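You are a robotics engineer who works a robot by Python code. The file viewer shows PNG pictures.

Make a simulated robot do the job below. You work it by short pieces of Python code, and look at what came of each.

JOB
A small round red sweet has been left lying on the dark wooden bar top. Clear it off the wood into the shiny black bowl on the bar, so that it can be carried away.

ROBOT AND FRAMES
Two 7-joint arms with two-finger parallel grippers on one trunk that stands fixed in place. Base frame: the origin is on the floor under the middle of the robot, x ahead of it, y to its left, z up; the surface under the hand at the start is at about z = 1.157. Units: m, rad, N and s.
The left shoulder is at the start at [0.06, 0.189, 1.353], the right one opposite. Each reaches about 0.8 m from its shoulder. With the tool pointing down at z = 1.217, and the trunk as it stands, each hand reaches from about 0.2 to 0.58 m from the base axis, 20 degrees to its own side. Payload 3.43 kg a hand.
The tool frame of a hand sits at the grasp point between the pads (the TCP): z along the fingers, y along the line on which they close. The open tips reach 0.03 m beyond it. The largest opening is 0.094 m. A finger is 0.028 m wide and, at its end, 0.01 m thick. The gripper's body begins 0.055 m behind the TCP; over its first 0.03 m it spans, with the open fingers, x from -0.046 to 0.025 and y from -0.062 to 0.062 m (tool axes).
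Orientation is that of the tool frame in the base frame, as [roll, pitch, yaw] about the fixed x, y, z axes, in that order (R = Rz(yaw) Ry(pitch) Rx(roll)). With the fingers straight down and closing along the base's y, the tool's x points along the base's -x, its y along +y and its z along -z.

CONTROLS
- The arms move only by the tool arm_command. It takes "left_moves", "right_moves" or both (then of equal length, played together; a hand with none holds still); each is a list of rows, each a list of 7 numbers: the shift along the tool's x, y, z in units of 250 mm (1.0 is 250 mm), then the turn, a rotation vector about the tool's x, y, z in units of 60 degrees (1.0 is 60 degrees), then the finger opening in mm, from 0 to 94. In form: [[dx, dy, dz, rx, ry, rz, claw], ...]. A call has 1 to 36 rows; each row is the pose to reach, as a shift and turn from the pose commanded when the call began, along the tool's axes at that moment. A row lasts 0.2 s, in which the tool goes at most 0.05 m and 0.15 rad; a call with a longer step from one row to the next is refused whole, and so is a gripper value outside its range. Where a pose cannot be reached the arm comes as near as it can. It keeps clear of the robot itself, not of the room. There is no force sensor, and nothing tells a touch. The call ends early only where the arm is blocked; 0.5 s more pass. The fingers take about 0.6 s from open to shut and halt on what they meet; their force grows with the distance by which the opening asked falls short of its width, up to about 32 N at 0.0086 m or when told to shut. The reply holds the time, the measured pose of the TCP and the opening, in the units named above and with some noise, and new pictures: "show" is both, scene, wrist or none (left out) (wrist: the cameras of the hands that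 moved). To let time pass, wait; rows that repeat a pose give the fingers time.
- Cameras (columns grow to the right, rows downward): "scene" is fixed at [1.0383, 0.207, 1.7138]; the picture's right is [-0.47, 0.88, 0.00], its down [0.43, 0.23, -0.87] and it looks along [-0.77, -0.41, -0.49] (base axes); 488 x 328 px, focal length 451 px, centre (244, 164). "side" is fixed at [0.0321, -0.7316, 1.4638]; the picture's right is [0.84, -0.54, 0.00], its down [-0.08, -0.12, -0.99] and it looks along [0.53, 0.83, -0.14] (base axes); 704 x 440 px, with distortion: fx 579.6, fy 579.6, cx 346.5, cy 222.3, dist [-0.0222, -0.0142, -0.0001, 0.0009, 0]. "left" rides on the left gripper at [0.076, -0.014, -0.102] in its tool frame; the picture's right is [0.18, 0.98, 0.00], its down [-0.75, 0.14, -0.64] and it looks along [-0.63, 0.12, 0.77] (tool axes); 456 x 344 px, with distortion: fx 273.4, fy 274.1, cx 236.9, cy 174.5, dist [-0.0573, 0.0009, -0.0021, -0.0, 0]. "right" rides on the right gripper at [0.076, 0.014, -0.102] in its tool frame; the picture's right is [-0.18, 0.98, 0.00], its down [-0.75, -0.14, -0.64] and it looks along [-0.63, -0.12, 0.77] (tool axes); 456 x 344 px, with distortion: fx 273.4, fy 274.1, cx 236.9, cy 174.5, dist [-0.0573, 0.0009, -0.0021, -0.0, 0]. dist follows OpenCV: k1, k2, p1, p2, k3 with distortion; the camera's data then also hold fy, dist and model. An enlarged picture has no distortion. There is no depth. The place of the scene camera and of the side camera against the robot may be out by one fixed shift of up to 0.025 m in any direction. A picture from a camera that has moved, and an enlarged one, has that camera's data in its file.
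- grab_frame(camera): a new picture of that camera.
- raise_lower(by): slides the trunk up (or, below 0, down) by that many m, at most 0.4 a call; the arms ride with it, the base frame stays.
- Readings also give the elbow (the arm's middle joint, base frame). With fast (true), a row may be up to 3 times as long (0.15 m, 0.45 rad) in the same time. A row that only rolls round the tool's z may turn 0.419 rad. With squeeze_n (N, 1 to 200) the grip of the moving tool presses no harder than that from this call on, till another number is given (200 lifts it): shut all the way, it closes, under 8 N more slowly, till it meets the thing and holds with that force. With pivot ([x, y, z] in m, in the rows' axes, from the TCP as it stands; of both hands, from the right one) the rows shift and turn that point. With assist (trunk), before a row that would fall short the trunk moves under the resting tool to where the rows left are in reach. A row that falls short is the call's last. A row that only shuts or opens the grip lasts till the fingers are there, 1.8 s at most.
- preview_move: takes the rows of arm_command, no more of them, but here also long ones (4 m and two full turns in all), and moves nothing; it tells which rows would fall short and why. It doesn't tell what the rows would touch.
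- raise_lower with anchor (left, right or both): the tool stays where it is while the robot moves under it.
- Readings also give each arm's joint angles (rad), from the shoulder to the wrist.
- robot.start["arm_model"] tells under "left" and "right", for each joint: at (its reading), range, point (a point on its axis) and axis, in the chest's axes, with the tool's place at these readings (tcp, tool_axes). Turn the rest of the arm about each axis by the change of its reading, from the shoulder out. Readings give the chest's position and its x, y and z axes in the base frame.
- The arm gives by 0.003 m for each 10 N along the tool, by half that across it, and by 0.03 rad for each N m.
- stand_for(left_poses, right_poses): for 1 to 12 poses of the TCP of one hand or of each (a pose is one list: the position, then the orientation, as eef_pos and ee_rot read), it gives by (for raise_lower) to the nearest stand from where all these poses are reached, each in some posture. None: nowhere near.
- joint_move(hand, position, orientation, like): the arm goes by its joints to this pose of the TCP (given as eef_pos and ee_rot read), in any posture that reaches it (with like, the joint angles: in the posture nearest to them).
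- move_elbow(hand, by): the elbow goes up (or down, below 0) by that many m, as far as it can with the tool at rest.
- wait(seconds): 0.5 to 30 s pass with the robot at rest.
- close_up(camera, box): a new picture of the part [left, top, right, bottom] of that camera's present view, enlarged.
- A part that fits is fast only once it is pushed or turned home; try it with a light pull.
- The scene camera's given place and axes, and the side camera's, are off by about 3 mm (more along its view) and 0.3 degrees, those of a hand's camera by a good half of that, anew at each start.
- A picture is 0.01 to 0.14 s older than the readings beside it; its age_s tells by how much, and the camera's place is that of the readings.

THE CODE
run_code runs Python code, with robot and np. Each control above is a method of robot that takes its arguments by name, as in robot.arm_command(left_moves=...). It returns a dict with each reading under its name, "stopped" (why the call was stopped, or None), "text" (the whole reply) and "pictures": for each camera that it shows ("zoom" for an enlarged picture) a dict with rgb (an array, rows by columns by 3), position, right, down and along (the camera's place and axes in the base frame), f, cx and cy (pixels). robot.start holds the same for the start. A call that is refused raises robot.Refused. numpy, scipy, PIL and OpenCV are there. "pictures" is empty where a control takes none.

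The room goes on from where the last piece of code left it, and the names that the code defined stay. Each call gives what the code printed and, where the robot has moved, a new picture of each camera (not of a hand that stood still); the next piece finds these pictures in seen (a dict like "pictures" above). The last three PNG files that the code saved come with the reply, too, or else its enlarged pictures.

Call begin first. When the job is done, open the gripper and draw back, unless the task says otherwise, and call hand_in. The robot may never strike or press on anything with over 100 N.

Request:
begin()

```text
The code runs in /workdir/runs/start0.
time_s: 0.0
left_eef_pos: [0.3953, 0.1877, 1.3069]
left_ee_rot: [3.141, -0.002, -3.141]
left_opening: 0.094
left_joint angles: [0.0, 0.23, -0.033, 2.054, 0.0, 0.888, 0.0]
left_elbow: [0.1615, 0.1886, 1.6571]
right_eef_pos: [0.3956, -0.1897, 1.3086]
right_ee_rot: [-3.141, -0.003, -3.141]
right_opening: 0.094
right_joint angles: [0.0, 0.08, 0.25, 1.892, 0.0, 0.92, 0.0]
right_elbow: [0.16, -0.1864, 1.6501]
trunk travel left (down, up): [-0.925, 0.065]
chest position: [0.0023, 0.0001, 1.3525]
chest axes: [[1.0, 0.0, -0.0012], [0.0, 1.0, 0.0], [0.0012, 0.0, 1.0]]
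at 0 s; pictures: scene, right, left, side
```

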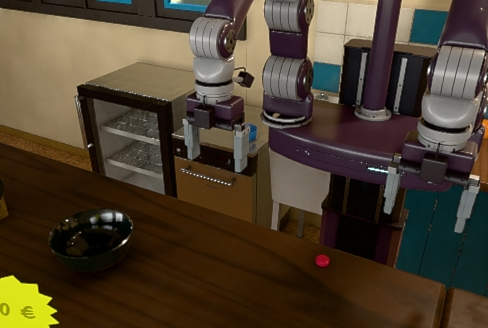

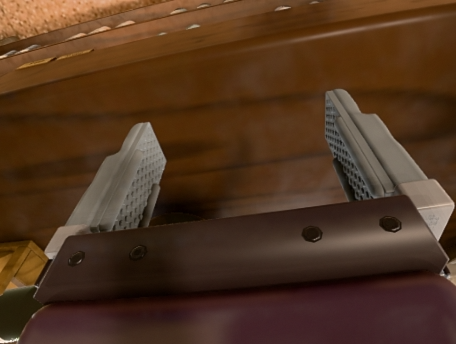

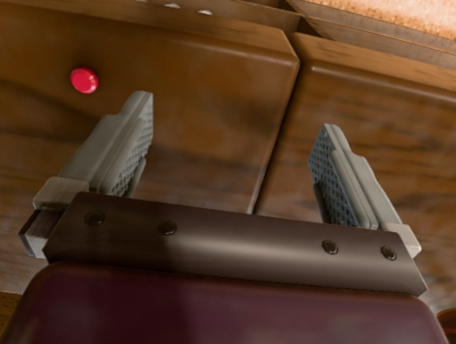

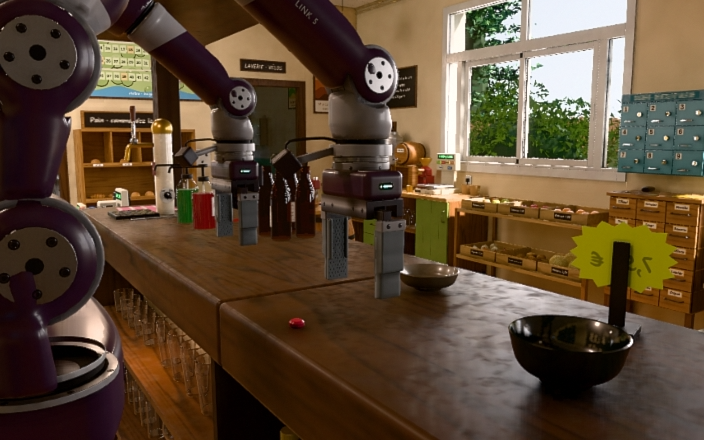

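```python
import numpy as np, cv2
from PIL import Image
print(robot.start.keys())
for k,v in robot.start['pictures'].items():
    print(k,{a:(b if a!='rgb' else b.shape) for a,b in v.items()})
r=robot.close_up(camera='scene',box=[282,230,362,290]); 
r=robot.close_up(camera='side',box=[257,295,337,345]); 
r=robot.close_up(camera='side',box=[380,220,704,420]); 
print(r['text'])
```

```text
dict_keys(['stopped', 'text', 'time_s', 'left_eef_pos', 'left_ee_rot', 'left_opening', 'left_joint angles', 'left_elbow', 'right_eef_pos', 'right_ee_rot', 'right_opening', 'right_joint angles', 'right_elbow', 'trunk travel left (down, up)', 'chest position', 'chest axes', 'pictures', 'arm_model'])
scene {'position': array([1.0383, 0.207 , 1.7138]), 'right': array([-0.4721,  0.8815,  0.    ]), 'down': array([ 0.4309,  0.2308, -0.8724]), 'along': array([-0.769 , -0.4118, -0.4889]), 'f': 450.6, 'cx': 244.0, 'cy': 164.0, 'age_s': 0.094, 'rgb': (328, 488, 3)}
right {'position': array([ 0.3205, -0.1739,  1.4102]), 'right': array([1.837e-01, 9.830e-01, 7.000e-04]), 'down': array([ 0.7543, -0.1414,  0.6412]), 'along': array([ 0.6304, -0.1173, -0.7673]), 'f': 273.4, 'cx': 236.9, 'cy': 174.5, 'fy': 274.1, 'dist': array([-0.0573,  0.0009, -0.0021, -0.    ,  0.    ]), 'model': 'radial', 'age_s': 0.025, 'rgb': (344, 456, 3)}
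left {'position': array([0.3195, 0.174 , 1.4097]), 'right': array([-0.1849,  0.9827,  0.0023]), 'down': array([0.7547, 0.1404, 0.6409]), 'along': array([ 0.6295,  0.1203, -0.7676]), 'f': 273.4, 'cx': 236.9, 'cy': 174.5, 'fy': 274.1, 'dist': array([-0.0573,  0.0009, -0.0021, -0.    ,  0.    ]), 'model': 'radial', 'age_s': 0.044, 'rgb': (344, 456, 3)}
side {'position': array([ 0.0321, -0.7316,  1.4638]), 'right': array([ 0.8421, -0.5393,  0.    ]), 'down': array([-0.0756, -0.1181, -0.9901]), 'along': array([ 0.5339,  0.8338, -0.1402]), 'f': 579.6, 'cx': 346.5, 'cy': 222.3, 'fy': 579.6, 'dist': array([-0.0222, -0.0142, -0.0001,  0.0009,  0.    ]), 'model': 'radial', 'age_s': 0.067, 'rgb': (440, 704, 3)}
2.14 times; it has an f, cx and cy of its own
at 0 s; pictures: 002_zoom.png, 003_zoom.png, 004_zoom.png
```

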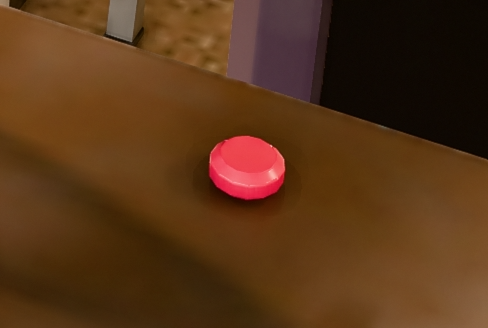

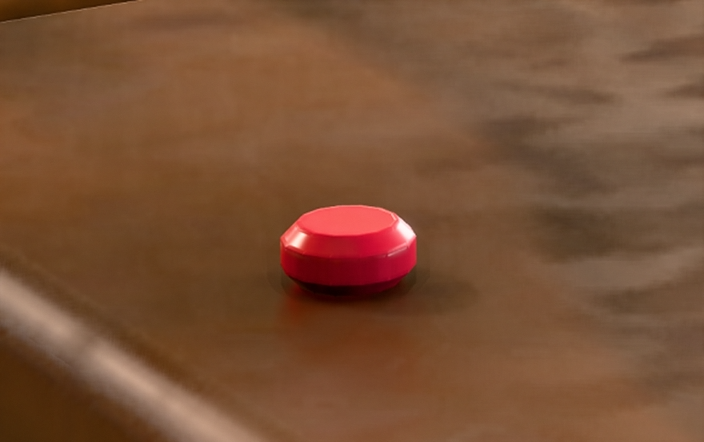

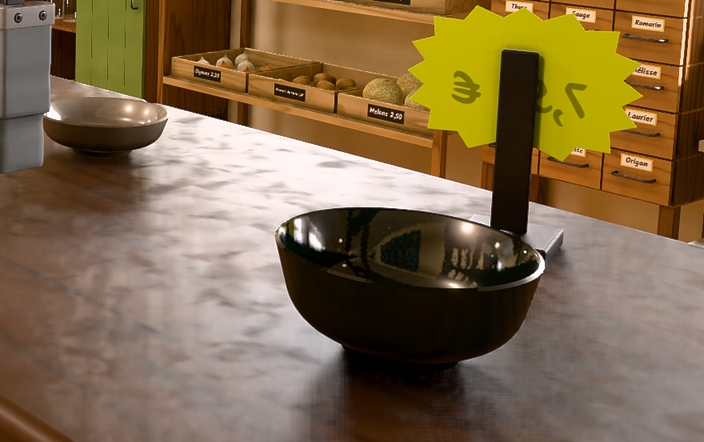

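```python
def ray(p,u,v):
    f=p['f'];fy=p.get('fy',f)
    if 'dist' in p:
        K=np.array([[f,0,p['cx']],[0,fy,p['cy']],[0,0,1.]])
        x,y=cv2.undistortPoints(np.array([[[u,v]]],float),K,np.array(p['dist'],float))[0,0]
    else: x,y=(u-p['cx'])/f,(v-p['cy'])/fy
    d=np.array(p['along'])+x*np.array(p['right'])+y*np.array(p['down'])
    return np.array(p['position']),d/np.linalg.norm(d)
def onz(p,u,v,z):
    o,d=ray(p,u,v); return o+d*(z-o[2])/d[2]
def tri(rs):
    A=np.zeros((3,3));b=np.zeros(3)
    for o,d in rs:
        M=np.eye(3)-np.outer(d,d);A+=M;b+=M@o
    x=np.linalg.solve(A,b)
    return x,[np.linalg.norm(np.cross(x-o,d)) for o,d in rs]
def proj(p,X):
    X=np.array(X)-p['position']
    x,y,z=X@p['right'],X@p['down'],X@p['along']
    x/=z;y/=z
    if 'dist' in p:
        k1,k2,p1,p2,k3=p['dist'];r2=x*x+y*y;s=1+k1*r2+k2*r2*r2
        x,y=x*s+2*p1*x*y+p2*(r2+2*x*x),y*s+p1*(r2+2*y*y)+2*p2*x*y
    return np.array([p['cx']+p['f']*x,p['cy']+p.get('fy',p['f'])*y])
def red(p,box=None):
    a=p['rgb'].astype(int)
    m=((a[...,0]>140)&(a[...,0]>2.2*a[...,1])&(a[...,2]>0.8*a[...,1])).astype(np.uint8)
    if box is not None:
        mm=np.zeros_like(m);mm[box[1]:box[3],box[0]:box[2]]=1;m*=mm
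    n,l,s,c=cv2.connectedComponentsWithStats(m)
    if n<2: return None
    i=1+np.argmax(s[1:,4]);return c[i],s[i]
P=robot.start['pictures']
c={}
c['scene']=red(P['scene']);c['left']=red(P['left']);c['side']=red(P['side'],[257,295,337,345]);print(c)
rs={k:ray(P[k],*c[k][0]) for k in c}
print(tri(list(rs.values())))
print(tri([rs['scene'],rs['side']]))
for k in c: print(k,onz(P[k],*c[k][0],1.163))
# bowl rim
for z in (1.20,1.21,1.22):
    print(z,[onz(P['scene'],u,v,z).round(3) for u,v in [(49,240),(133,225),(90,209),(93,257)]])
    print(z,[onz(P['side'],u,v,z).round(3) for u,v in [(508,327),(633,340),(570,316),(570,353)]])
print(tri([ray(P['scene'],91,233),ray(P['side'],570,333)]))
```

```text
{'scene': (array([321.79032258, 260.4516129 ]), array([317, 256,  11,   9,  62], dtype=int32)), 'left': (array([83.37188209, 80.47165533]), array([ 72,  69,  26,  24, 441], dtype=int32)), 'side': (array([295.57692308, 320.11538462]), array([291, 319,  11,   4,  26], dtype=int32))}
(array([0.43585481, 0.04901756, 1.17907739]), [np.float64(0.00870724330089501), np.float64(0.010240377461225667), np.float64(0.006099978682668023)])
(array([0.438323  , 0.04364112, 1.18392993]), [np.float64(0.004199500343354836), np.float64(0.0041995003433550155)])
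scene [0.42013872 0.03562487 1.163     ]
left [0.43651332 0.05121446 1.163     ]
side [0.46944674 0.11102204 1.163     ]
1.2 [array([ 0.641, -0.402,  1.2  ]), array([ 0.535, -0.299,  1.2  ]), array([ 0.535, -0.408,  1.2  ]), array([ 0.637, -0.3  ,  1.2  ])]
1.2 [array([ 0.656, -0.185,  1.2  ]), array([ 0.754, -0.315,  1.2  ]), array([ 0.775, -0.2  ,  1.2  ]), array([ 0.642, -0.299,  1.2  ])]
1.21 [array([ 0.649, -0.391,  1.21 ]), array([ 0.545, -0.289,  1.21 ]), array([ 0.544, -0.397,  1.21 ]), array([ 0.645, -0.29 ,  1.21 ])]
1.21 [array([ 0.632, -0.206,  1.21 ]), array([ 0.726, -0.331,  1.21 ]), array([ 0.747, -0.22 ,  1.21 ]), array([ 0.619, -0.315,  1.21 ])]
1.22 [array([ 0.656, -0.379,  1.22 ]), array([ 0.555, -0.279,  1.22 ]), array([ 0.554, -0.385,  1.22 ]), array([ 0.653, -0.28 ,  1.22 ])]
1.22 [array([ 0.609, -0.226,  1.22 ]), array([ 0.699, -0.346,  1.22 ]), array([ 0.719, -0.241,  1.22 ]), array([ 0.596, -0.331,  1.22 ])]
(array([ 0.62015003, -0.3129998 ,  1.23438868]), [np.float64(0.0004378622036867899), np.float64(0.0004378622036866571)])
at 0 s; pictures: none, as the robot has not moved
```

```python
from scipy.spatial.transform import Rotation as Rot
state=dict(robot.start)
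def pose(h): return np.array(state[h+'_eef_pos']),Rot.from_euler('xyz',state[h+'_ee_rot'])
cmd={h:pose(h) for h in ('left','right')}
grip={'left':94,'right':94}
def upd(r):
    for k,v in r.items():
        if k!='pictures': state[k]=v
def rows_to(h,p,R,g=None,step=0.03,astep=0.1,hold=0):
    p0,R0=cmd[h]; g=grip[h] if g is None else g
    dp=R0.inv().apply(np.array(p)-p0); rv=(R0.inv()*R).as_rotvec()
    n=max(1,int(np.ceil(max(np.linalg.norm(dp)/step,np.linalg.norm(rv)/astep))))
    rows=[list(dp*i/n/0.25)+list(rv*i/n/(np.pi/3))+[g] for i in range(1,n+1)]
    rows+= [rows[-1]]*hold
    return [[float(x) for x in r] for r in rows]
def go(h,p,R=None,g=None,show='both',step=0.03,astep=0.1,hold=0,**kw):
    R=cmd[h][1] if R is None else R
    rows=rows_to(h,p,R,g,step,astep,hold)
    r=robot.arm_command(**{h+'_moves':rows},show=show,**kw); upd(r)
    if g is not None: grip[h]=g
    pm,Rm=pose(h)
    e=np.linalg.norm(pm-p); ea=(Rm.inv()*R).magnitude()
    cmd[h]=(np.array(p,float),R) if (r['stopped'] is None and e<0.004) else (pm,Rm)
    print(h,'pos',pm,'rot',state[h+'_ee_rot'],'open',state[h+'_opening'],'err',round(e,4),round(ea,3),'stopped',r['stopped'])
    return r
DOWN=Rot.from_euler('xyz',[np.pi,0,np.pi])
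print(DOWN.as_matrix().round(2))
def ori(yaw=0,tilt=0): # tilt: fingers lean forward
    return Rot.from_euler('z',yaw,degrees=True)*Rot.from_euler('y',-tilt,degrees=True)*DOWN
print(ori(0,30).as_matrix().round(2))
r=go('left',[0.36,0.31,1.33],DOWN)
print(r['text'])
for t in (0,15,25,35,45):
    for z in (1.22,1.29):
        R=ori(-10,t)
        print(t,z,robot.stand_for(right_poses=[[0.62,-0.31,z]+list(R.as_euler('xyz'))])['text'])
```

```text
[[-1.  0.  0.]
 [ 0.  1.  0.]
 [ 0.  0. -1.]]
[[-0.87  0.    0.5 ]
 [ 0.    1.    0.  ]
 [-0.5   0.   -0.87]]
left pos [0.3578 0.3099 1.3305] rot [3.141, -0.002, -3.141] open 0.094 err 0.0023 0.002 stopped None
time_s: 2.1
left_eef_pos: [0.3578, 0.3099, 1.3305]
left_ee_rot: [3.141, -0.002, -3.141]
left_opening: 0.094
left_joint angles: [0.389, 0.166, -0.044, 2.056, 0.0, 0.963, -0.389]
left_elbow: [0.1346, 0.2196, 1.6584]
right_eef_pos: [0.3942, -0.1872, 1.3088]
right_ee_rot: [-3.141, -0.003, -3.141]
right_opening: 0.094
right_joint angles: [-0.002, 0.082, 0.25, 1.89, 0.0, 0.922, 0.002]
right_elbow: [0.16, -0.1864, 1.6501]
left joints allow a turn about the tool's z of: [2.618, -3.316]
trunk travel left (down, up): [-0.925, 0.065]
chest position: [0.0009, 0.0017, 1.3533]
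chest axes: [[1.0, 0.0, -0.001], [0.0, 1.0, -0.0004], [0.001, 0.0004, 1.0]]
0 1.22 by: None
0 1.29 by: None
15 1.22 by: 0.0
15 1.29 by: 0.0
25 1.22 by: 0.0
25 1.29 by: 0.0
35 1.22 by: 0.0
35 1.29 by: 0.0
45 1.22 by: 0.0
45 1.29 by: 0.0
at 2 s; pictures: scene, left, side
```

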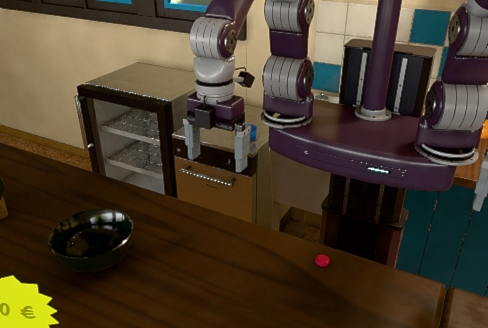

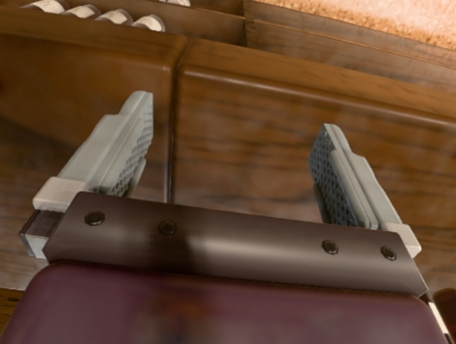

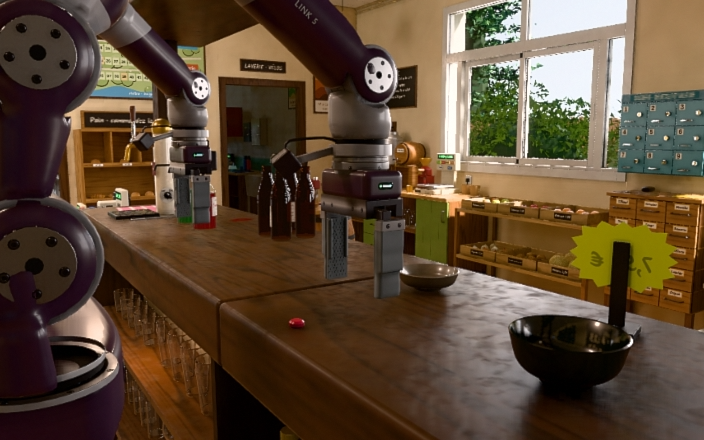

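```python
r=go('right',[0.55,-0.31,1.36],ori(0,15))
B1=r['pictures']
```

```text
right pos [ 0.5385 -0.3048  1.3562] rot [-3.14, 0.252, -3.139] open 0.094 err 0.0132 0.01 stopped None
at 5 s; pictures: scene, right, side
```

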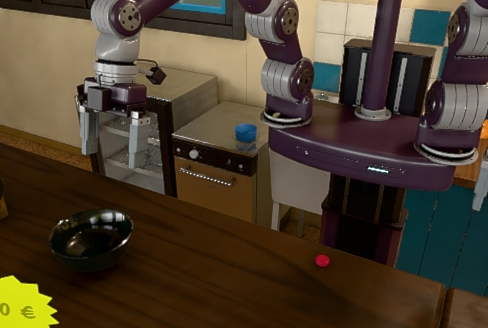

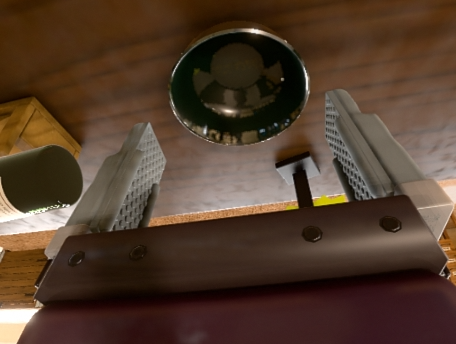

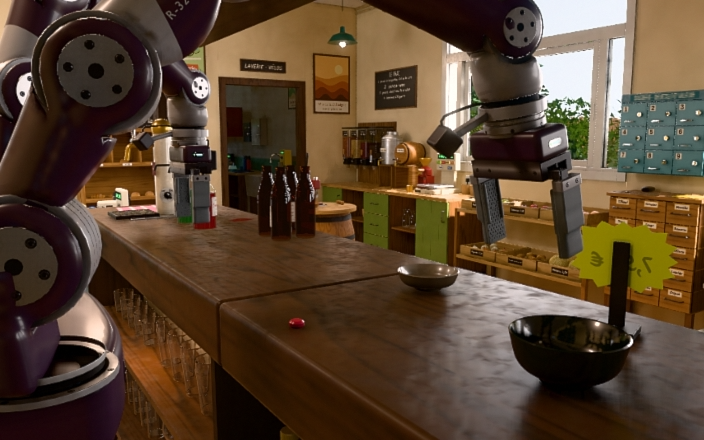

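```python
print(r['text'])
r=robot.wait(seconds=0.5);upd(r);print(r['text'])
z1=robot.close_up(camera='right',box=[150,15,330,155])['pictures']['zoom']
z2=robot.close_up(camera='scene',box=[35,195,150,280])['pictures']['zoom']
z3=robot.close_up(camera='side',box=[495,300,650,400])['pictures']['zoom']
for z in (z1,z2,z3): print({a:(b if a!='rgb' else b.shape) for a,b in z.items()})
```

```text
time_s: 4.7
left_eef_pos: [0.3593, 0.3107, 1.3313]
left_ee_rot: [3.141, -0.002, -3.141]
left_opening: 0.094
left_joint angles: [0.389, 0.162, -0.04, 2.058, 0.0, 0.962, -0.389]
left_elbow: [0.1338, 0.2189, 1.6627]
right_eef_pos: [0.5385, -0.3048, 1.3562]
right_ee_rot: [-3.14, 0.252, -3.139]
right_opening: 0.094
right_joint angles: [0.264, 0.422, 0.112, 1.393, 0.077, 0.972, -0.3]
right_elbow: [0.2296, -0.2338, 1.6181]
right hand out of reach, approached as far as the arm can: row 7 (row 7: joint 6 at its end (1 is at the shoulder); short by 0.012 m and 0.017 rad)
right joints allow a turn about the tool's z of: [3.316, -2.618]
trunk travel left (down, up): [-0.925, 0.065]
chest position: [0.002, 0.0006, 1.3544]
chest axes: [[1.0, 0.0, -0.0013], [0.0, 1.0, 0.0], [0.0013, 0.0, 1.0]]
time_s: 5.2
left_eef_pos: [0.3597, 0.3106, 1.3312]
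left_ee_rot: [3.141, -0.002, -3.141]
left_opening: 0.094
left_joint angles: [0.389, 0.164, -0.04, 2.058, 0.0, 0.962, -0.389]
left_elbow: [0.1338, 0.2189, 1.6627]
right_eef_pos: [0.5389, -0.305, 1.3558]
right_ee_rot: [-3.14, 0.252, -3.139]
right_opening: 0.094
right_joint angles: [0.264, 0.422, 0.112, 1.391, 0.077, 0.972, -0.302]
right_elbow: [0.2291, -0.2342, 1.6155]
trunk travel left (down, up): [-0.926, 0.064]
chest position: [0.0023, 0.0005, 1.3544]
chest axes: [[1.0, 0.0, -0.0015], [0.0, 1.0, 0.0], [0.0015, 0.0, 1.0]]
{'position': array([ 0.4416, -0.2893,  1.4352]), 'right': array([0.1761, 0.9834, 0.0441]), 'down': array([ 0.5711, -0.1385,  0.8091]), 'along': array([ 0.8018, -0.1173, -0.586 ]), 'f': 661.7, 'cx': 220.1, 'cy': 393.8, 'age_s': 0.045, 'rgb': (347, 456, 3)}
{'position': array([1.0383, 0.207 , 1.7138]), 'right': array([-0.4721,  0.8815,  0.    ]), 'down': array([ 0.4309,  0.2308, -0.8724]), 'along': array([-0.769 , -0.4118, -0.4889]), 'f': 1738.7, 'cx': 828.6, 'cy': -119.6, 'age_s': 0.08, 'rgb': (328, 488, 3)}
{'position': array([ 0.0321, -0.7316,  1.4638]), 'right': array([ 0.8421, -0.5393,  0.    ]), 'down': array([-0.0756, -0.1181, -0.9901]), 'along': array([ 0.5339,  0.8338, -0.1402]), 'f': 2520.8, 'cx': -637.2, 'cy': -338.7, 'age_s': 0.12, 'rgb': (442, 704, 3)}
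at 5 s; pictures: scene, side, 020_zoom.png, 021_zoom.png, 022_zoom.png
```

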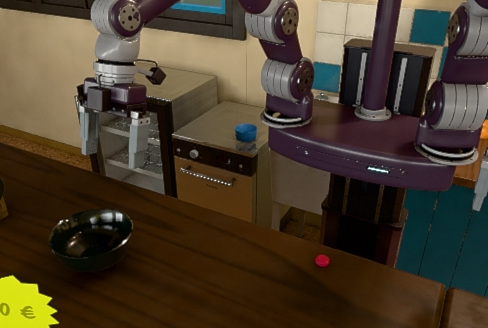

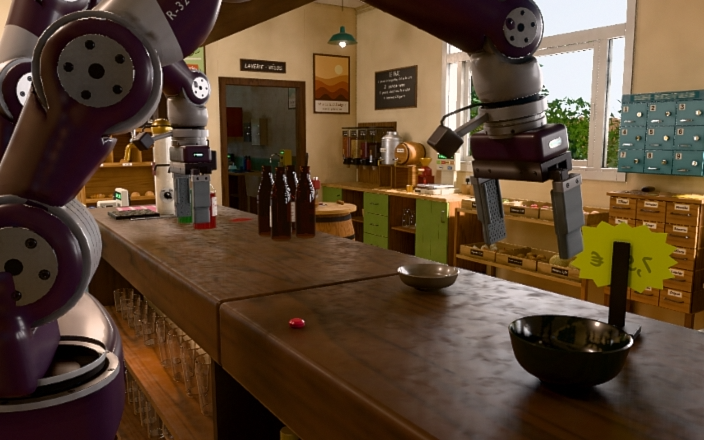

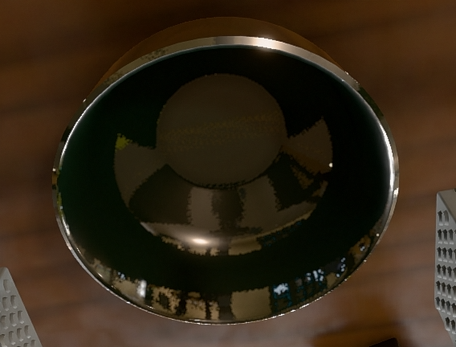

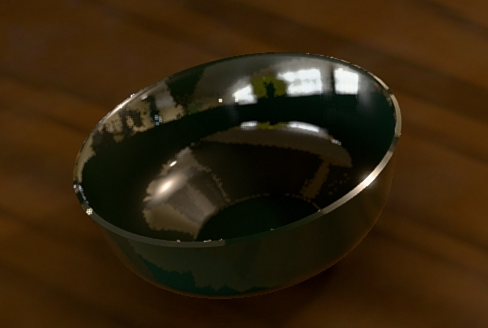

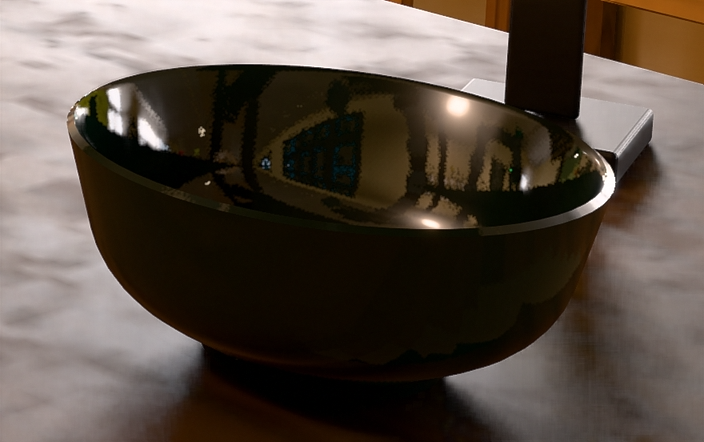

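```python
from scipy.optimize import least_squares
rim={0:[(52,180),(68,128),(130,64),(228,36),(300,47),(365,92),(399,170),(380,245),(300,307),(215,324),(120,298),(68,245)],
1:[(73,182),(100,122),(165,78),(280,53),(360,66),(401,120),(375,178),(320,216),(200,246),(120,234),(88,213)],
2:[(67,120),(110,80),(240,64),(400,80),(540,120),(615,185),(580,217),(480,236),(300,226),(160,196),(90,156)]}
zs=[z1,z2,z3]
sw={'scene':ray(P['scene'],322,261),'side':ray(P['side'],296.6,323.4),'left':ray(P['left'],84.5,80.8)}
def res(x):
    c=x[:3];R=x[3];s=x[4:7];S=x[7:10];out=[]
    for i in range(3):
        for u,v in rim[i]:
            o,d=ray(zs[i],u,v)
            if i>0:o=o+s
            q=o+d*(c[2]-o[2])/d[2]
            out.append((np.linalg.norm(q[:2]-c[:2])-R)*(0.5 if i==2 else 1))
    for k,(o,d) in sw.items():
        if k!='left':o=o+s
        out+=list(2*np.cross(S-o,d))
    return out
f=least_squares(res,[0.62,-0.31,1.22,0.07,0,0,0,0.436,0.05,1.163]);print(f.x.round(4),np.abs(f.fun).max())
shift=f.x[4:7];bowl=f.x[:4]
print(robot.start['arm_model']['right'])
```

```text
[ 6.1830e-01 -3.0780e-01  1.2134e+00  7.0000e-02  8.0000e-04  6.0000e-03
 -2.1900e-02  4.3890e-01  4.9200e-02  1.1581e+00] 0.003575807583022672
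{'at': [0.0, 0.08063, 0.24976, 1.89176, -0.00017, 0.91961, 0.00017], 'range': [[-2.25147, 2.25147], [-0.31416, 2.70526], [-0.45379, 1.65806], [0.03491, 2.56563], [-2.86234, 2.86234], [-2.00713, 0.95993], [-3.00197, 3.00197]], 'point': [[0.0585, -0.1888, -0.0995], [0.0584, -0.1888, 0.0005], [0.071, -0.1888, 0.1587], [0.1552, -0.1888, 0.2978], [0.245, -0.1888, 0.273], [0.3915, -0.1888, 0.1617], [0.3915, -0.1888, 0.0917]], 'axis': [[0.0012, 0.0, -1.0], [0.0001, 1.0, 0.0], [0.0001, 1.0, 0.0], [0.0001, 1.0, 0.0], [0.796, 0.0, -0.6052], [-0.0001, 1.0, -0.0002], [0.0011, -0.0002, -1.0]], 'slides': [False, False, False, False, False, False, False], 'tcp': [0.3917, -0.1889, -0.0433], 'tool_axes': [[-1.0, 0.0001, -0.0011], [0.0001, 1.0, -0.0002], [0.0011, -0.0002, -1.0]]}
at 5 s; pictures: none, as the robot has not moved
```

```python
r=go('right',[0.43,-0.10,1.30],DOWN,show='wrist')
V=[r['pictures']['right']]
print(red(V[-1]))
r=go('right',[0.42,0.0,1.29],DOWN,show='wrist')
V.append(r['pictures']['right']);print(red(V[-1]))
r=go('right',[0.438,0.05,1.26],DOWN)
V.append(r['pictures']['right']);print(red(V[-1]))
print(r['text'])
```

```text
right pos [ 0.4278 -0.0978  1.2992] rot [-3.14, 0.002, 3.138] open 0.094 err 0.0032 0.004 stopped None
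(array([412.49752066,  41.65123967]), array([398,  28,  29,  30, 605], dtype=int32))
right pos [0.4215 0.0018 1.2921] rot [3.141, 0.002, 3.138] open 0.094 err 0.0031 0.004 stopped None
(array([294.72330097,  74.26375405]), array([281,  60,  28,  29, 618], dtype=int32))
right pos [0.4389 0.0528 1.2586] rot [-3.14, 0.001, 3.138] open 0.094 err 0.0033 0.004 stopped None
(array([232.11070111,  79.38253383]), array([216,  64,  33,  32, 813], dtype=int32))
time_s: 10.4
left_eef_pos: [0.3586, 0.3132, 1.3302]
left_ee_rot: [3.141, -0.002, -3.141]
left_opening: 0.094
left_joint angles: [0.389, 0.162, -0.04, 2.058, 0.0, 0.96, -0.389]
left_elbow: [0.1352, 0.2189, 1.6624]
right_eef_pos: [0.4389, 0.0528, 1.2586]
right_ee_rot: [-3.14, 0.001, 3.138]
right_opening: 0.094
right_joint angles: [-0.567, 0.489, 0.222, 1.47, -0.002, 0.96, 0.572]
right_elbow: [0.2335, -0.0775, 1.5895]
right joints allow a turn about the tool's z of: [2.443, -3.491]
trunk travel left (down, up): [-0.926, 0.064]
chest position: [0.0024, 0.0024, 1.3526]
chest axes: [[1.0, -0.0001, -0.0015], [0.0001, 1.0, -0.0012], [0.0015, 0.0012, 1.0]]
at 10 s; pictures: scene, right, side
```

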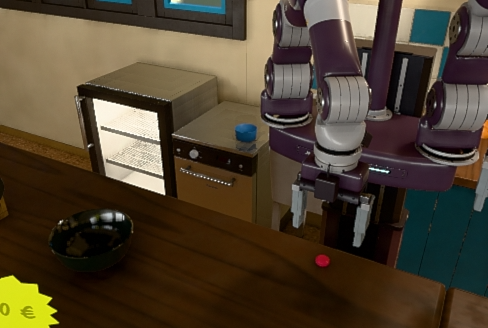

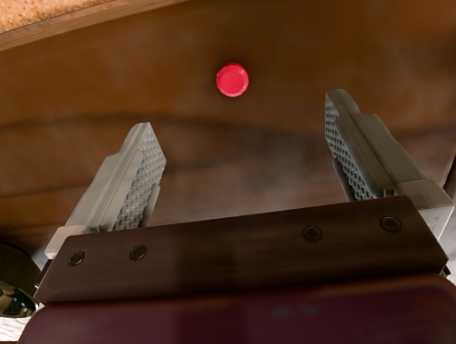

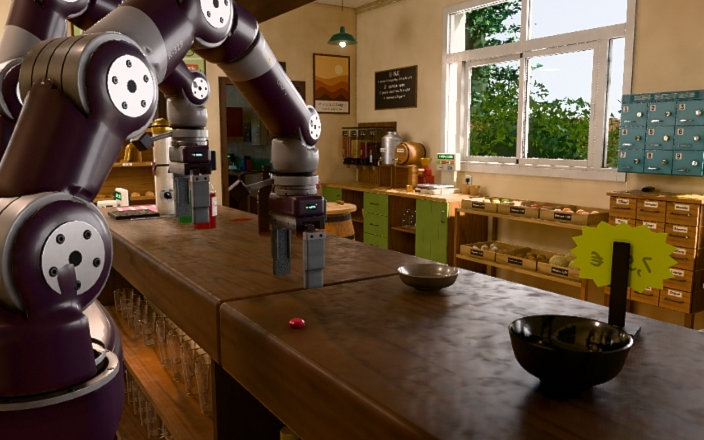

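```python
rr=[ray(p,*red(p)[0]) for p in V]
print(tri(rr)); print(tri(rr+[sw['left']]))
for p in V: print(onz(p,*red(p)[0],1.163))
r=go('right',cmd['right'][0],g=44,hold=3)
za=robot.close_up(camera='right',box=[170,40,300,140])['pictures']['zoom']
zb=robot.close_up(camera='side',box=[240,255,360,335])['pictures']['zoom']
zc=robot.close_up(camera='scene',box=[270,200,390,280])['pictures']['zoom']
```

```text
(array([0.43696569, 0.04989054, 1.16274218]), [np.float64(0.0002666046713740061), np.float64(0.0003863331247623504), np.float64(0.0005632211726980191)])
(array([0.43770729, 0.05044867, 1.16077291]), [np.float64(0.00042773601920746587), np.float64(0.0003296658234256695), np.float64(0.0010497851295168152), np.float64(0.0006293885168261016)])
[0.43713733 0.04967682 1.163     ]
[0.43718293 0.05011885 1.163     ]
[0.43629365 0.04977463 1.163     ]
right pos [0.4389 0.0527 1.259 ] rot [-3.138, 0.001, 3.138] open 0.0437 err 0.003 0.005 stopped None
at 12 s; pictures: scene, right, side, 029_zoom.png, 030_zoom.png, 031_zoom.png
```

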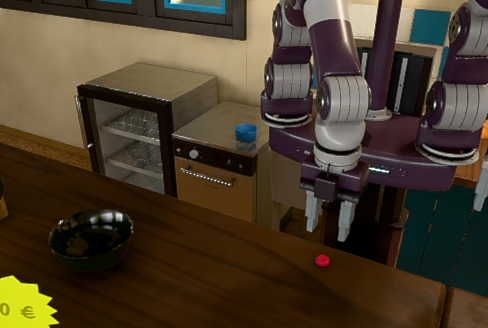

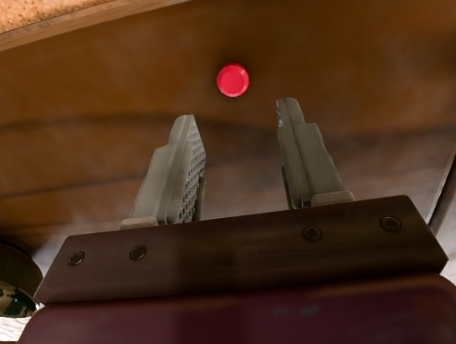

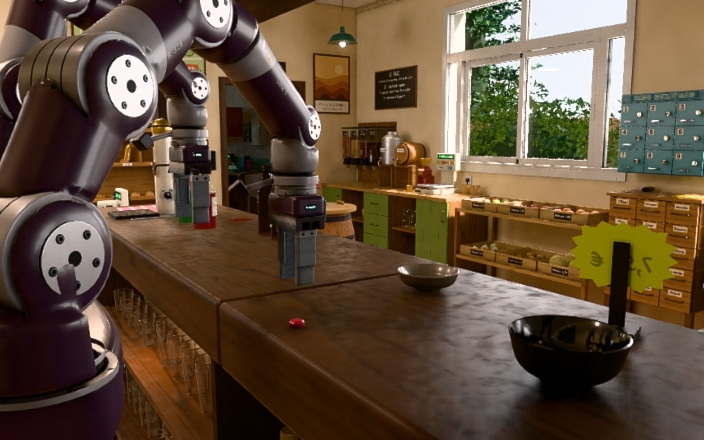

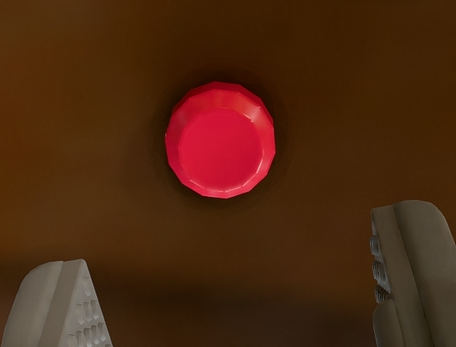

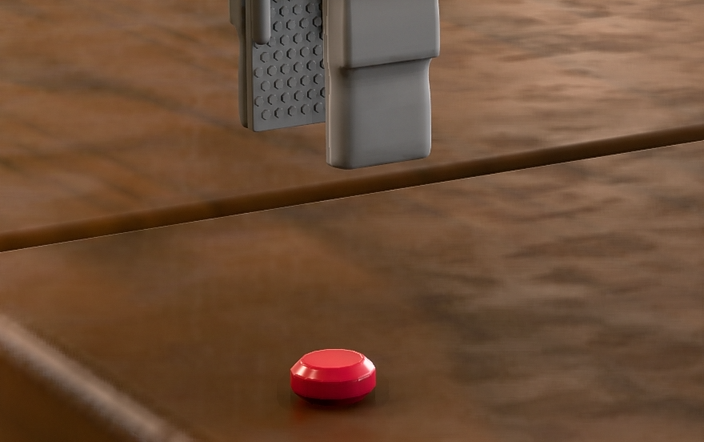

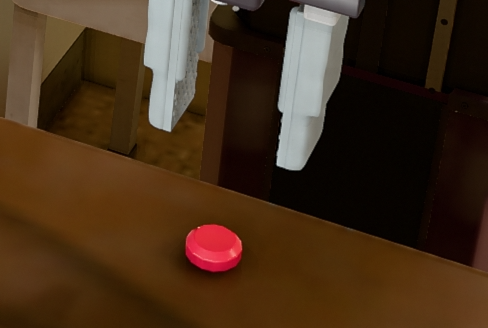

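```python
def rebase(h): cmd[h]=(pose(h)[0],cmd[h][1])
rebase('right')
r=go('right',[0.437,0.050,1.206],DOWN,step=0.015,hold=2)
p=r['pictures']['right'];V.append(p)
print(onz(p,*red(p)[0],1.163),tri([ray(p,*red(p)[0]) for p in V]))
print(r['text'])
za=robot.close_up(camera='right',box=[150,60,330,180])['pictures']['zoom']
zb=robot.close_up(camera='side',box=[250,280,346,340])['pictures']['zoom']
zc=robot.close_up(camera='scene',box=[280,220,370,280])['pictures']['zoom']
```

```text
right pos [0.4363 0.0496 1.2076] rot [-3.137, -0.003, 3.139] open 0.0437 err 0.0018 0.006 stopped None
[0.43540606 0.0504224  1.163     ] (array([0.43699958, 0.05009436, 1.16181769]), [np.float64(0.0005324098926501724), np.float64(0.0006251037950894488), np.float64(0.0005020895300835631), np.float64(0.0008903149714733868)])
time_s: 13.0
left_eef_pos: [0.3586, 0.313, 1.3307]
left_ee_rot: [3.141, -0.002, -3.141]
left_opening: 0.094
left_joint angles: [0.391, 0.162, -0.038, 2.056, 0.0, 0.962, -0.389]
left_elbow: [0.1321, 0.218, 1.6634]
right_eef_pos: [0.4363, 0.0496, 1.2076]
right_ee_rot: [-3.137, -0.003, 3.139]
right_opening: 0.0437
right_joint angles: [-0.565, 0.543, 0.279, 1.497, -0.002, 0.822, 0.571]
right_elbow: [0.2503, -0.0707, 1.5707]
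right joints allow a turn about the tool's z of: [2.443, -3.491]
trunk travel left (down, up): [-0.926, 0.064]
chest position: [0.0022, 0.002, 1.3524]
chest axes: [[1.0, 0.0, -0.0013], [0.0, 1.0, -0.001], [0.0013, 0.001, 1.0]]
at 13 s; pictures: scene, right, side, 034_zoom.png, 035_zoom.png, 036_zoom.png
```

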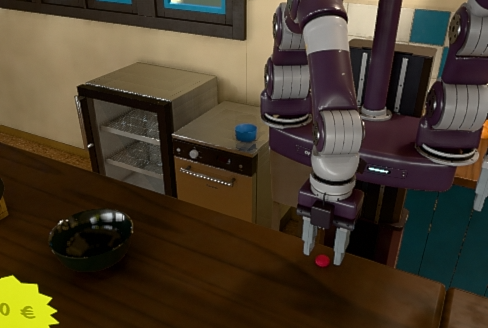

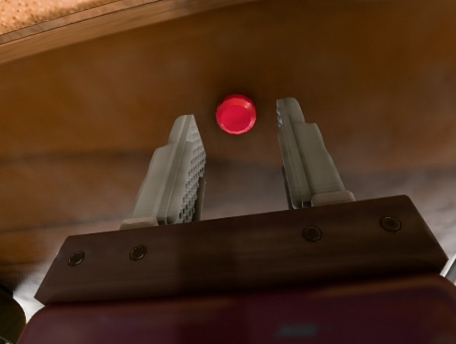

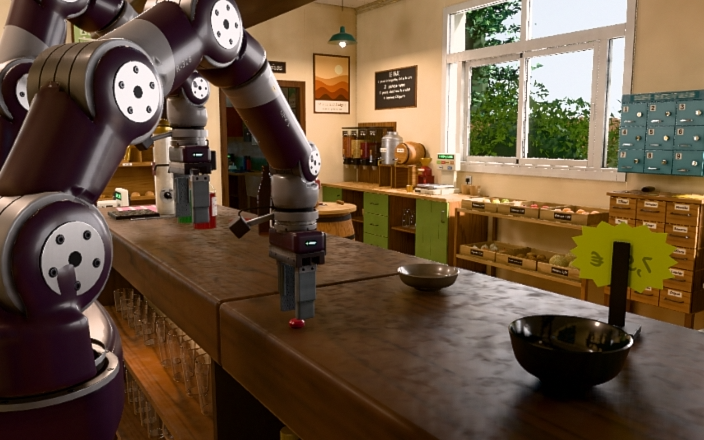

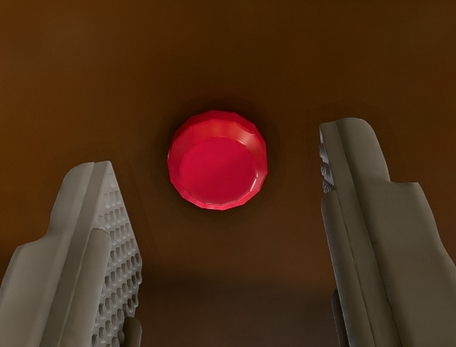

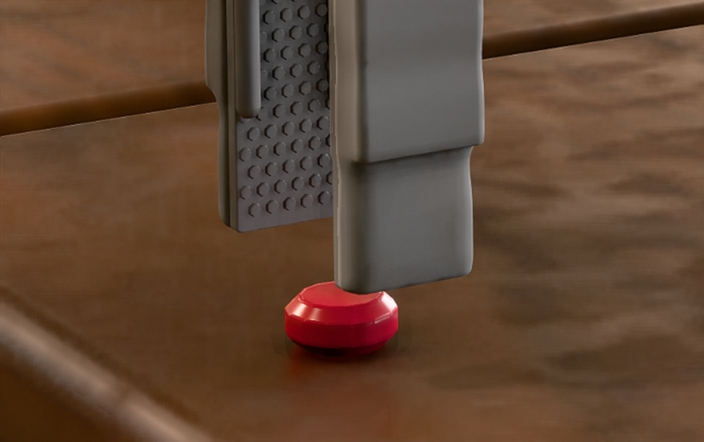

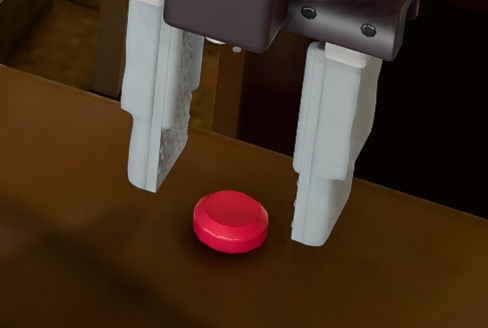

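```python
rebase('right')
r=go('right',[0.4365,0.050,1.1895],DOWN,step=0.006,hold=2)
za=robot.close_up(camera='right',box=[150,60,330,180])['pictures']['zoom']
zb=robot.close_up(camera='side',box=[250,280,346,340])['pictures']['zoom']
zc=robot.close_up(camera='scene',box=[280,220,370,280])['pictures']['zoom']
```

```text
right pos [0.4364 0.0488 1.1895] rot [-3.139, -0.001, 3.139] open 0.0437 err 0.0012 0.004 stopped None
at 14 s; pictures: scene, right, side, 039_zoom.png, 040_zoom.png, 041_zoom.png
```

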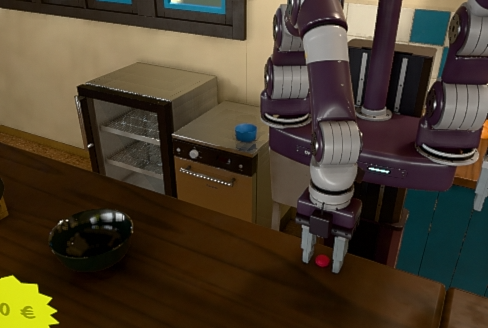

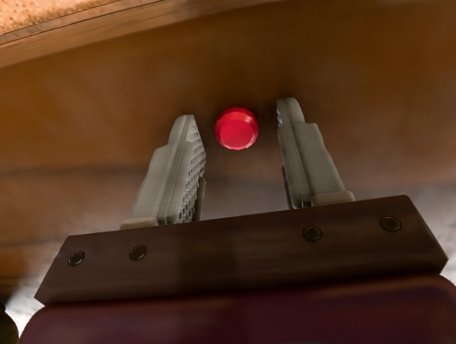

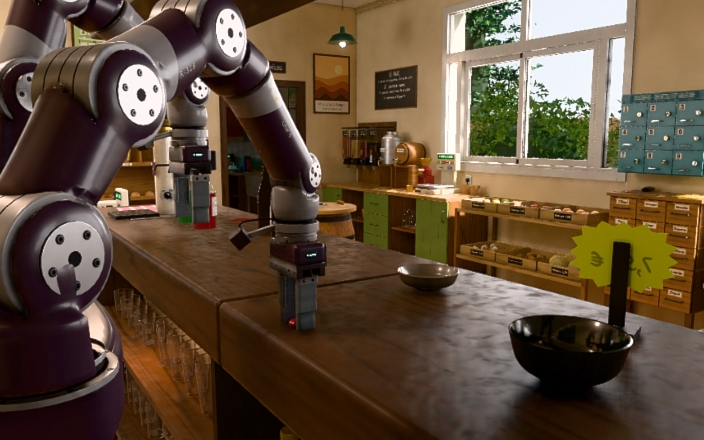

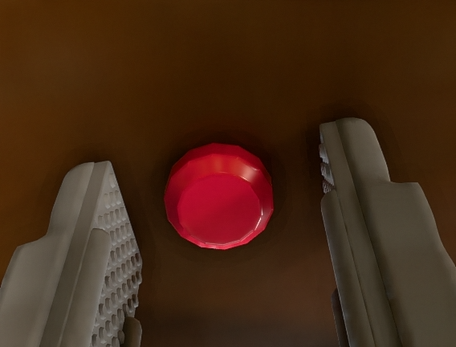

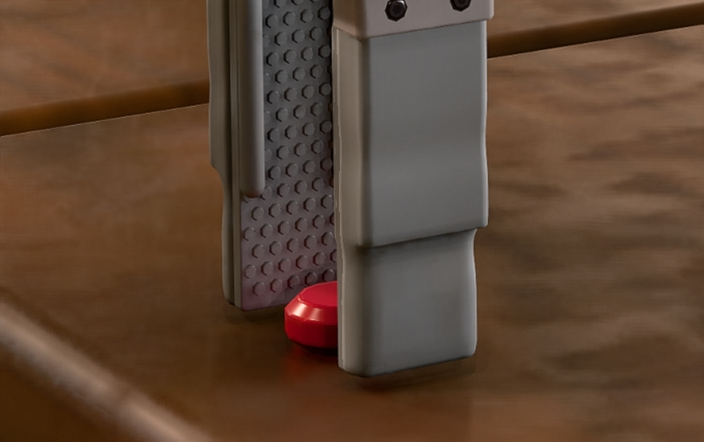

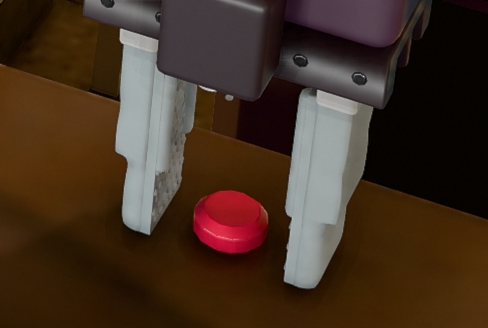

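```python
r=go('right',[0.4365,0.0505,1.1886],DOWN,hold=1,show='none')
r=go('right',cmd['right'][0],g=0,squeeze_n=7,hold=3,show='none')
r=robot.wait(seconds=0.7);upd(r);print(r['right_opening'])
zb=robot.close_up(camera='scene',box=[280,220,370,280])['pictures']['zoom']
r=go('right',[0.4365,0.0505,1.22],DOWN,step=0.008,hold=1)
za=robot.close_up(camera='right',box=[150,60,330,180])['pictures']['zoom']
zc=robot.close_up(camera='scene',box=[280,210,370,270])['pictures']['zoom']
```

```text
right pos [0.4366 0.0489 1.1897] rot [-3.137, -0.001, 3.139] open 0.0437 err 0.0019 0.005 stopped None
right pos [0.4367 0.0485 1.1896] rot [-3.136, -0.003, 3.139] open 0.0231 err 0.0022 0.007 stopped None
0.0231
right pos [0.4361 0.0505 1.2205] rot [-3.136, -0.003, 3.139] open 0.0231 err 0.0006 0.007 stopped None
at 20 s; pictures: scene, right, side, 046_zoom.png, 048_zoom.png, 049_zoom.png
```

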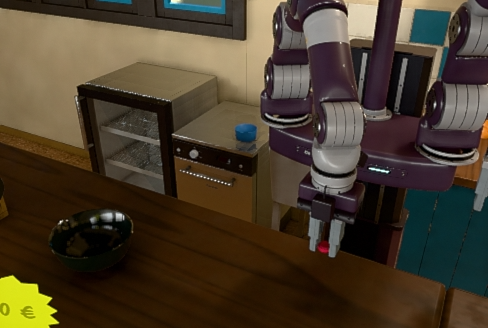

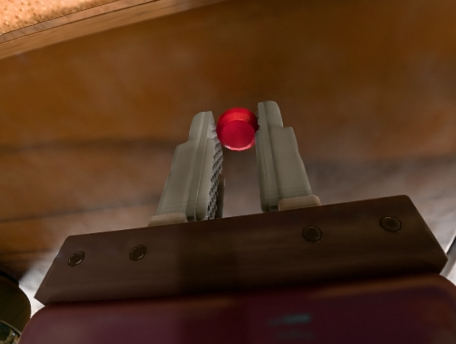

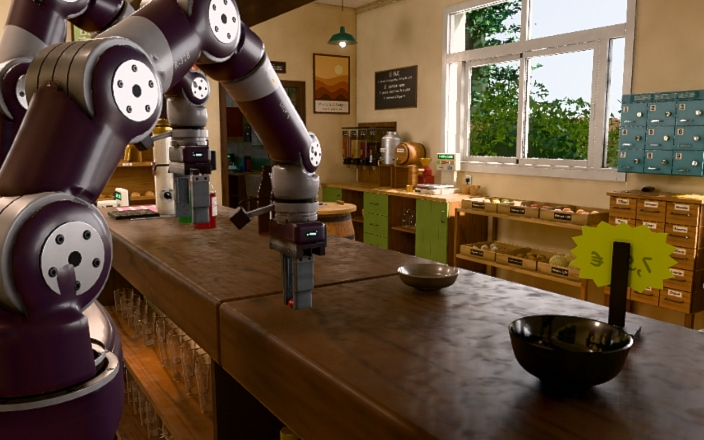

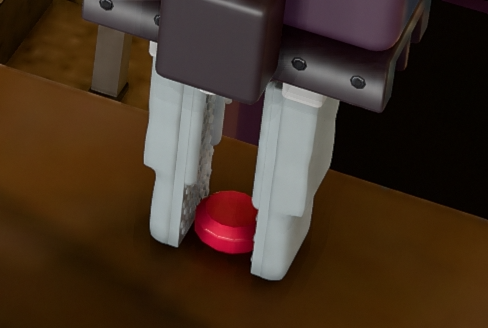

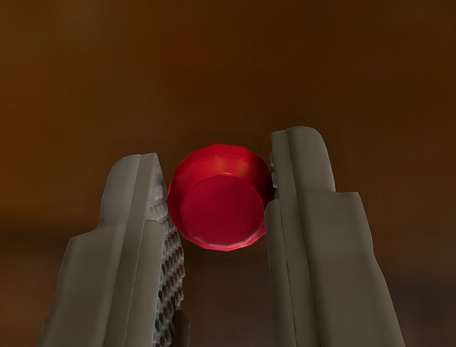

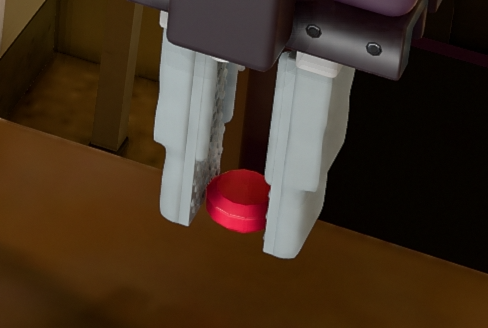

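```python
r=go('right',[0.43,0.03,1.28],ori(0,5),step=0.02,show='none')
Rb=ori(-5,25)
zd=Rb.apply([0,0,1])
def tcp_for_tip(t): return np.array(t)-0.03*zd
hi=tcp_for_tip([0.618,-0.308,1.26]);lo=tcp_for_tip([0.618,-0.308,1.175])
rows=rows_to('right',hi,Rb,step=0.03)+rows_to('right',lo,Rb)[-1:]
print(robot.preview_move(right_moves=rows)['text'])
```

```text
right pos [0.4317 0.0296 1.2805] rot [3.141, 0.085, -3.14] open 0.0231 err 0.0018 0.003 stopped None
every row is in reach
at 21 s; pictures: scene, right, side
```

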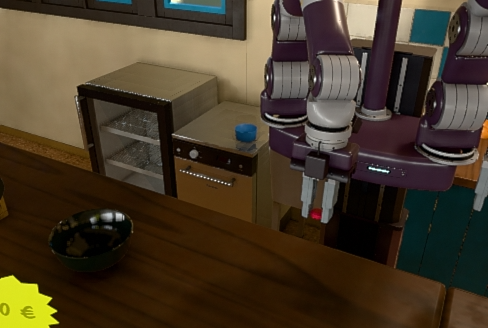

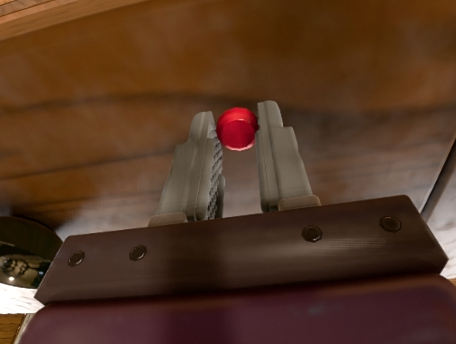

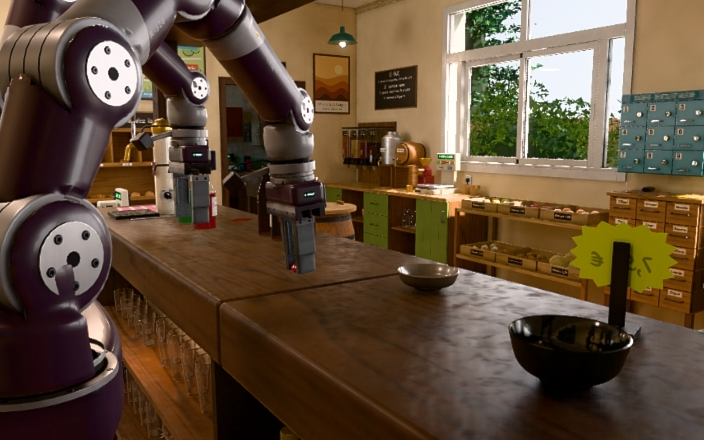

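```python
r=go('right',hi,Rb,step=0.02,hold=2)
print(r['text'])
p=r['pictures']['right']
im=np.ascontiguousarray(p['rgb'].copy())
for a in np.linspace(0,6.28,40):
    u=proj(p,bowl[:3]+bowl[3]*np.array([np.cos(a),np.sin(a),0]));cv2.circle(im,tuple(int(round(x)) for x in u),1,(0,255,0),-1)
Image.fromarray(im).resize((912,688)).save('ov.png')
```

```text
right pos [ 0.6067 -0.3083  1.2888] rot [3.141, 0.436, 3.054] open 0.0232 err 0.0025 0.001 stopped None
time_s: 25.9
left_eef_pos: [0.3593, 0.3101, 1.3309]
left_ee_rot: [3.141, -0.002, -3.141]
left_opening: 0.094
left_joint angles: [0.391, 0.161, -0.035, 2.056, 0.0, 0.962, -0.391]
left_elbow: [0.1307, 0.2178, 1.6647]
right_eef_pos: [0.6067, -0.3083, 1.2888]
right_ee_rot: [3.141, 0.436, 3.054]
right_opening: 0.0232
right_joint angles: [0.237, 0.553, 0.209, 1.328, 0.108, 0.62, -0.223]
right_elbow: [0.2709, -0.2405, 1.581]
right joints allow a turn about the tool's z of: [3.142, -2.793]
trunk travel left (down, up): [-0.926, 0.064]
chest position: [0.002, 0.0008, 1.3526]
chest axes: [[1.0, 0.0, -0.0016], [0.0, 1.0, 0.0], [0.0016, 0.0, 1.0]]
at 26 s; pictures: scene, right, side, ov.png
```

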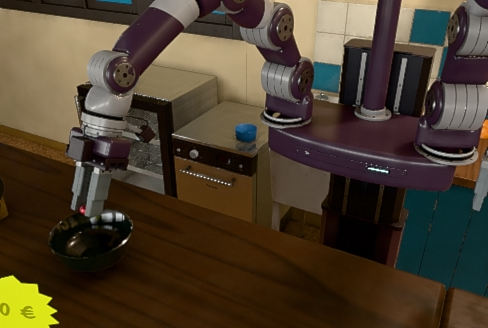

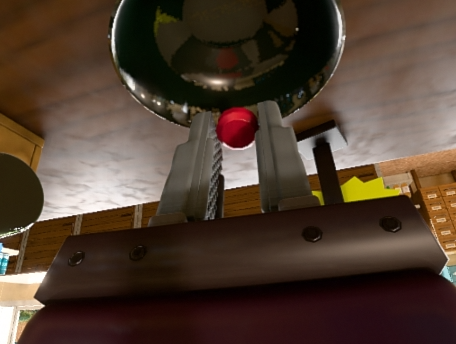

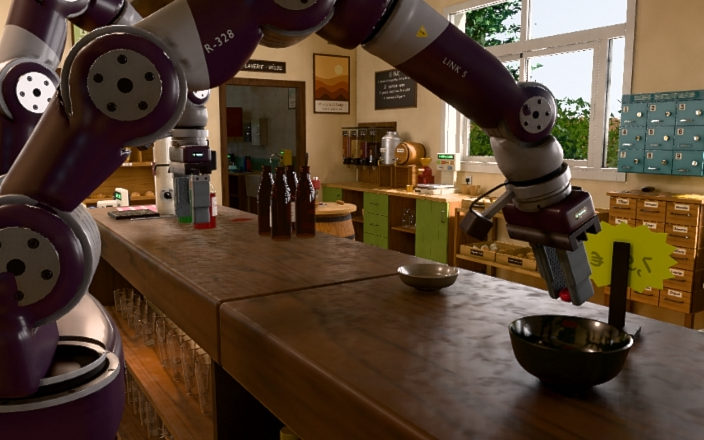

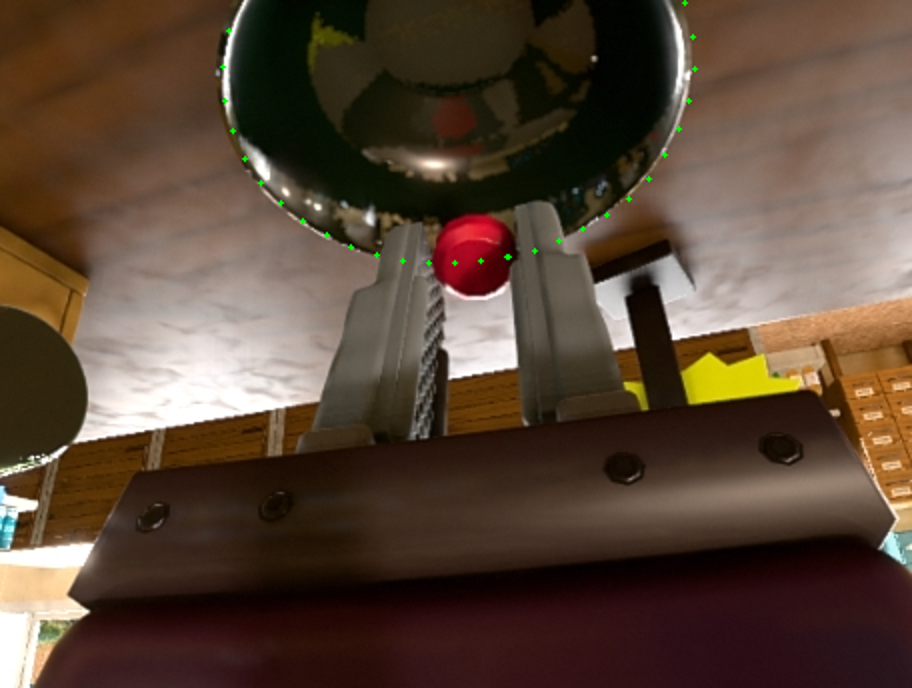

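```python
for z in (1.16,1.165,1.17,1.175):
    print(z,[onz(z1,u,v,z).round(3)[:2] for u,v in [(220,74),(220,188),(157,135),(285,128)]],[onz(p,u,v,z).round(3)[:2] for u,v in [(226,43),(183,12),(264,5)]])
Rb=ori(-5,18);zd=Rb.apply([0,0,1])
mid=tcp_for_tip([0.618,-0.308,1.20]);lo=tcp_for_tip([0.618,-0.308,1.175])
rebase('right')
t=robot.preview_move(right_moves=rows_to('right',mid,Rb,step=0.01)+rows_to('right',lo,Rb)[-1:])['text'];print(t)
if 'every row' in t:
    r=go('right',mid,Rb,step=0.01,hold=2)
    za=robot.close_up(camera='scene',box=[35,175,150,280])['pictures']['zoom']
    zb=robot.close_up(camera='side',box=[450,230,670,400])['pictures']['zoom']
```

```text
1.16 [array([ 0.59 , -0.304]), array([ 0.647, -0.314]), array([ 0.612, -0.337]), array([ 0.621, -0.279])] [array([ 0.642, -0.315]), array([ 0.607, -0.337]), array([ 0.62 , -0.281])]
1.165 [array([ 0.587, -0.303]), array([ 0.643, -0.313]), array([ 0.609, -0.336]), array([ 0.617, -0.279])] [array([ 0.638, -0.314]), array([ 0.604, -0.335]), array([ 0.617, -0.281])]
1.17 [array([ 0.584, -0.303]), array([ 0.639, -0.313]), array([ 0.606, -0.335]), array([ 0.614, -0.279])] [array([ 0.634, -0.313]), array([ 0.601, -0.334]), array([ 0.613, -0.281])]
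1.175 [array([ 0.582, -0.303]), array([ 0.635, -0.312]), array([ 0.603, -0.334]), array([ 0.611, -0.279])] [array([ 0.63 , -0.313]), array([ 0.598, -0.332]), array([ 0.61 , -0.281])]
every row is in reach
right pos [ 0.6078 -0.3072  1.2272] rot [3.141, 0.318, 3.053] open 0.0232 err 0.0016 0.004 stopped None
at 28 s; pictures: scene, right, side, 058_zoom.png, 059_zoom.png
```

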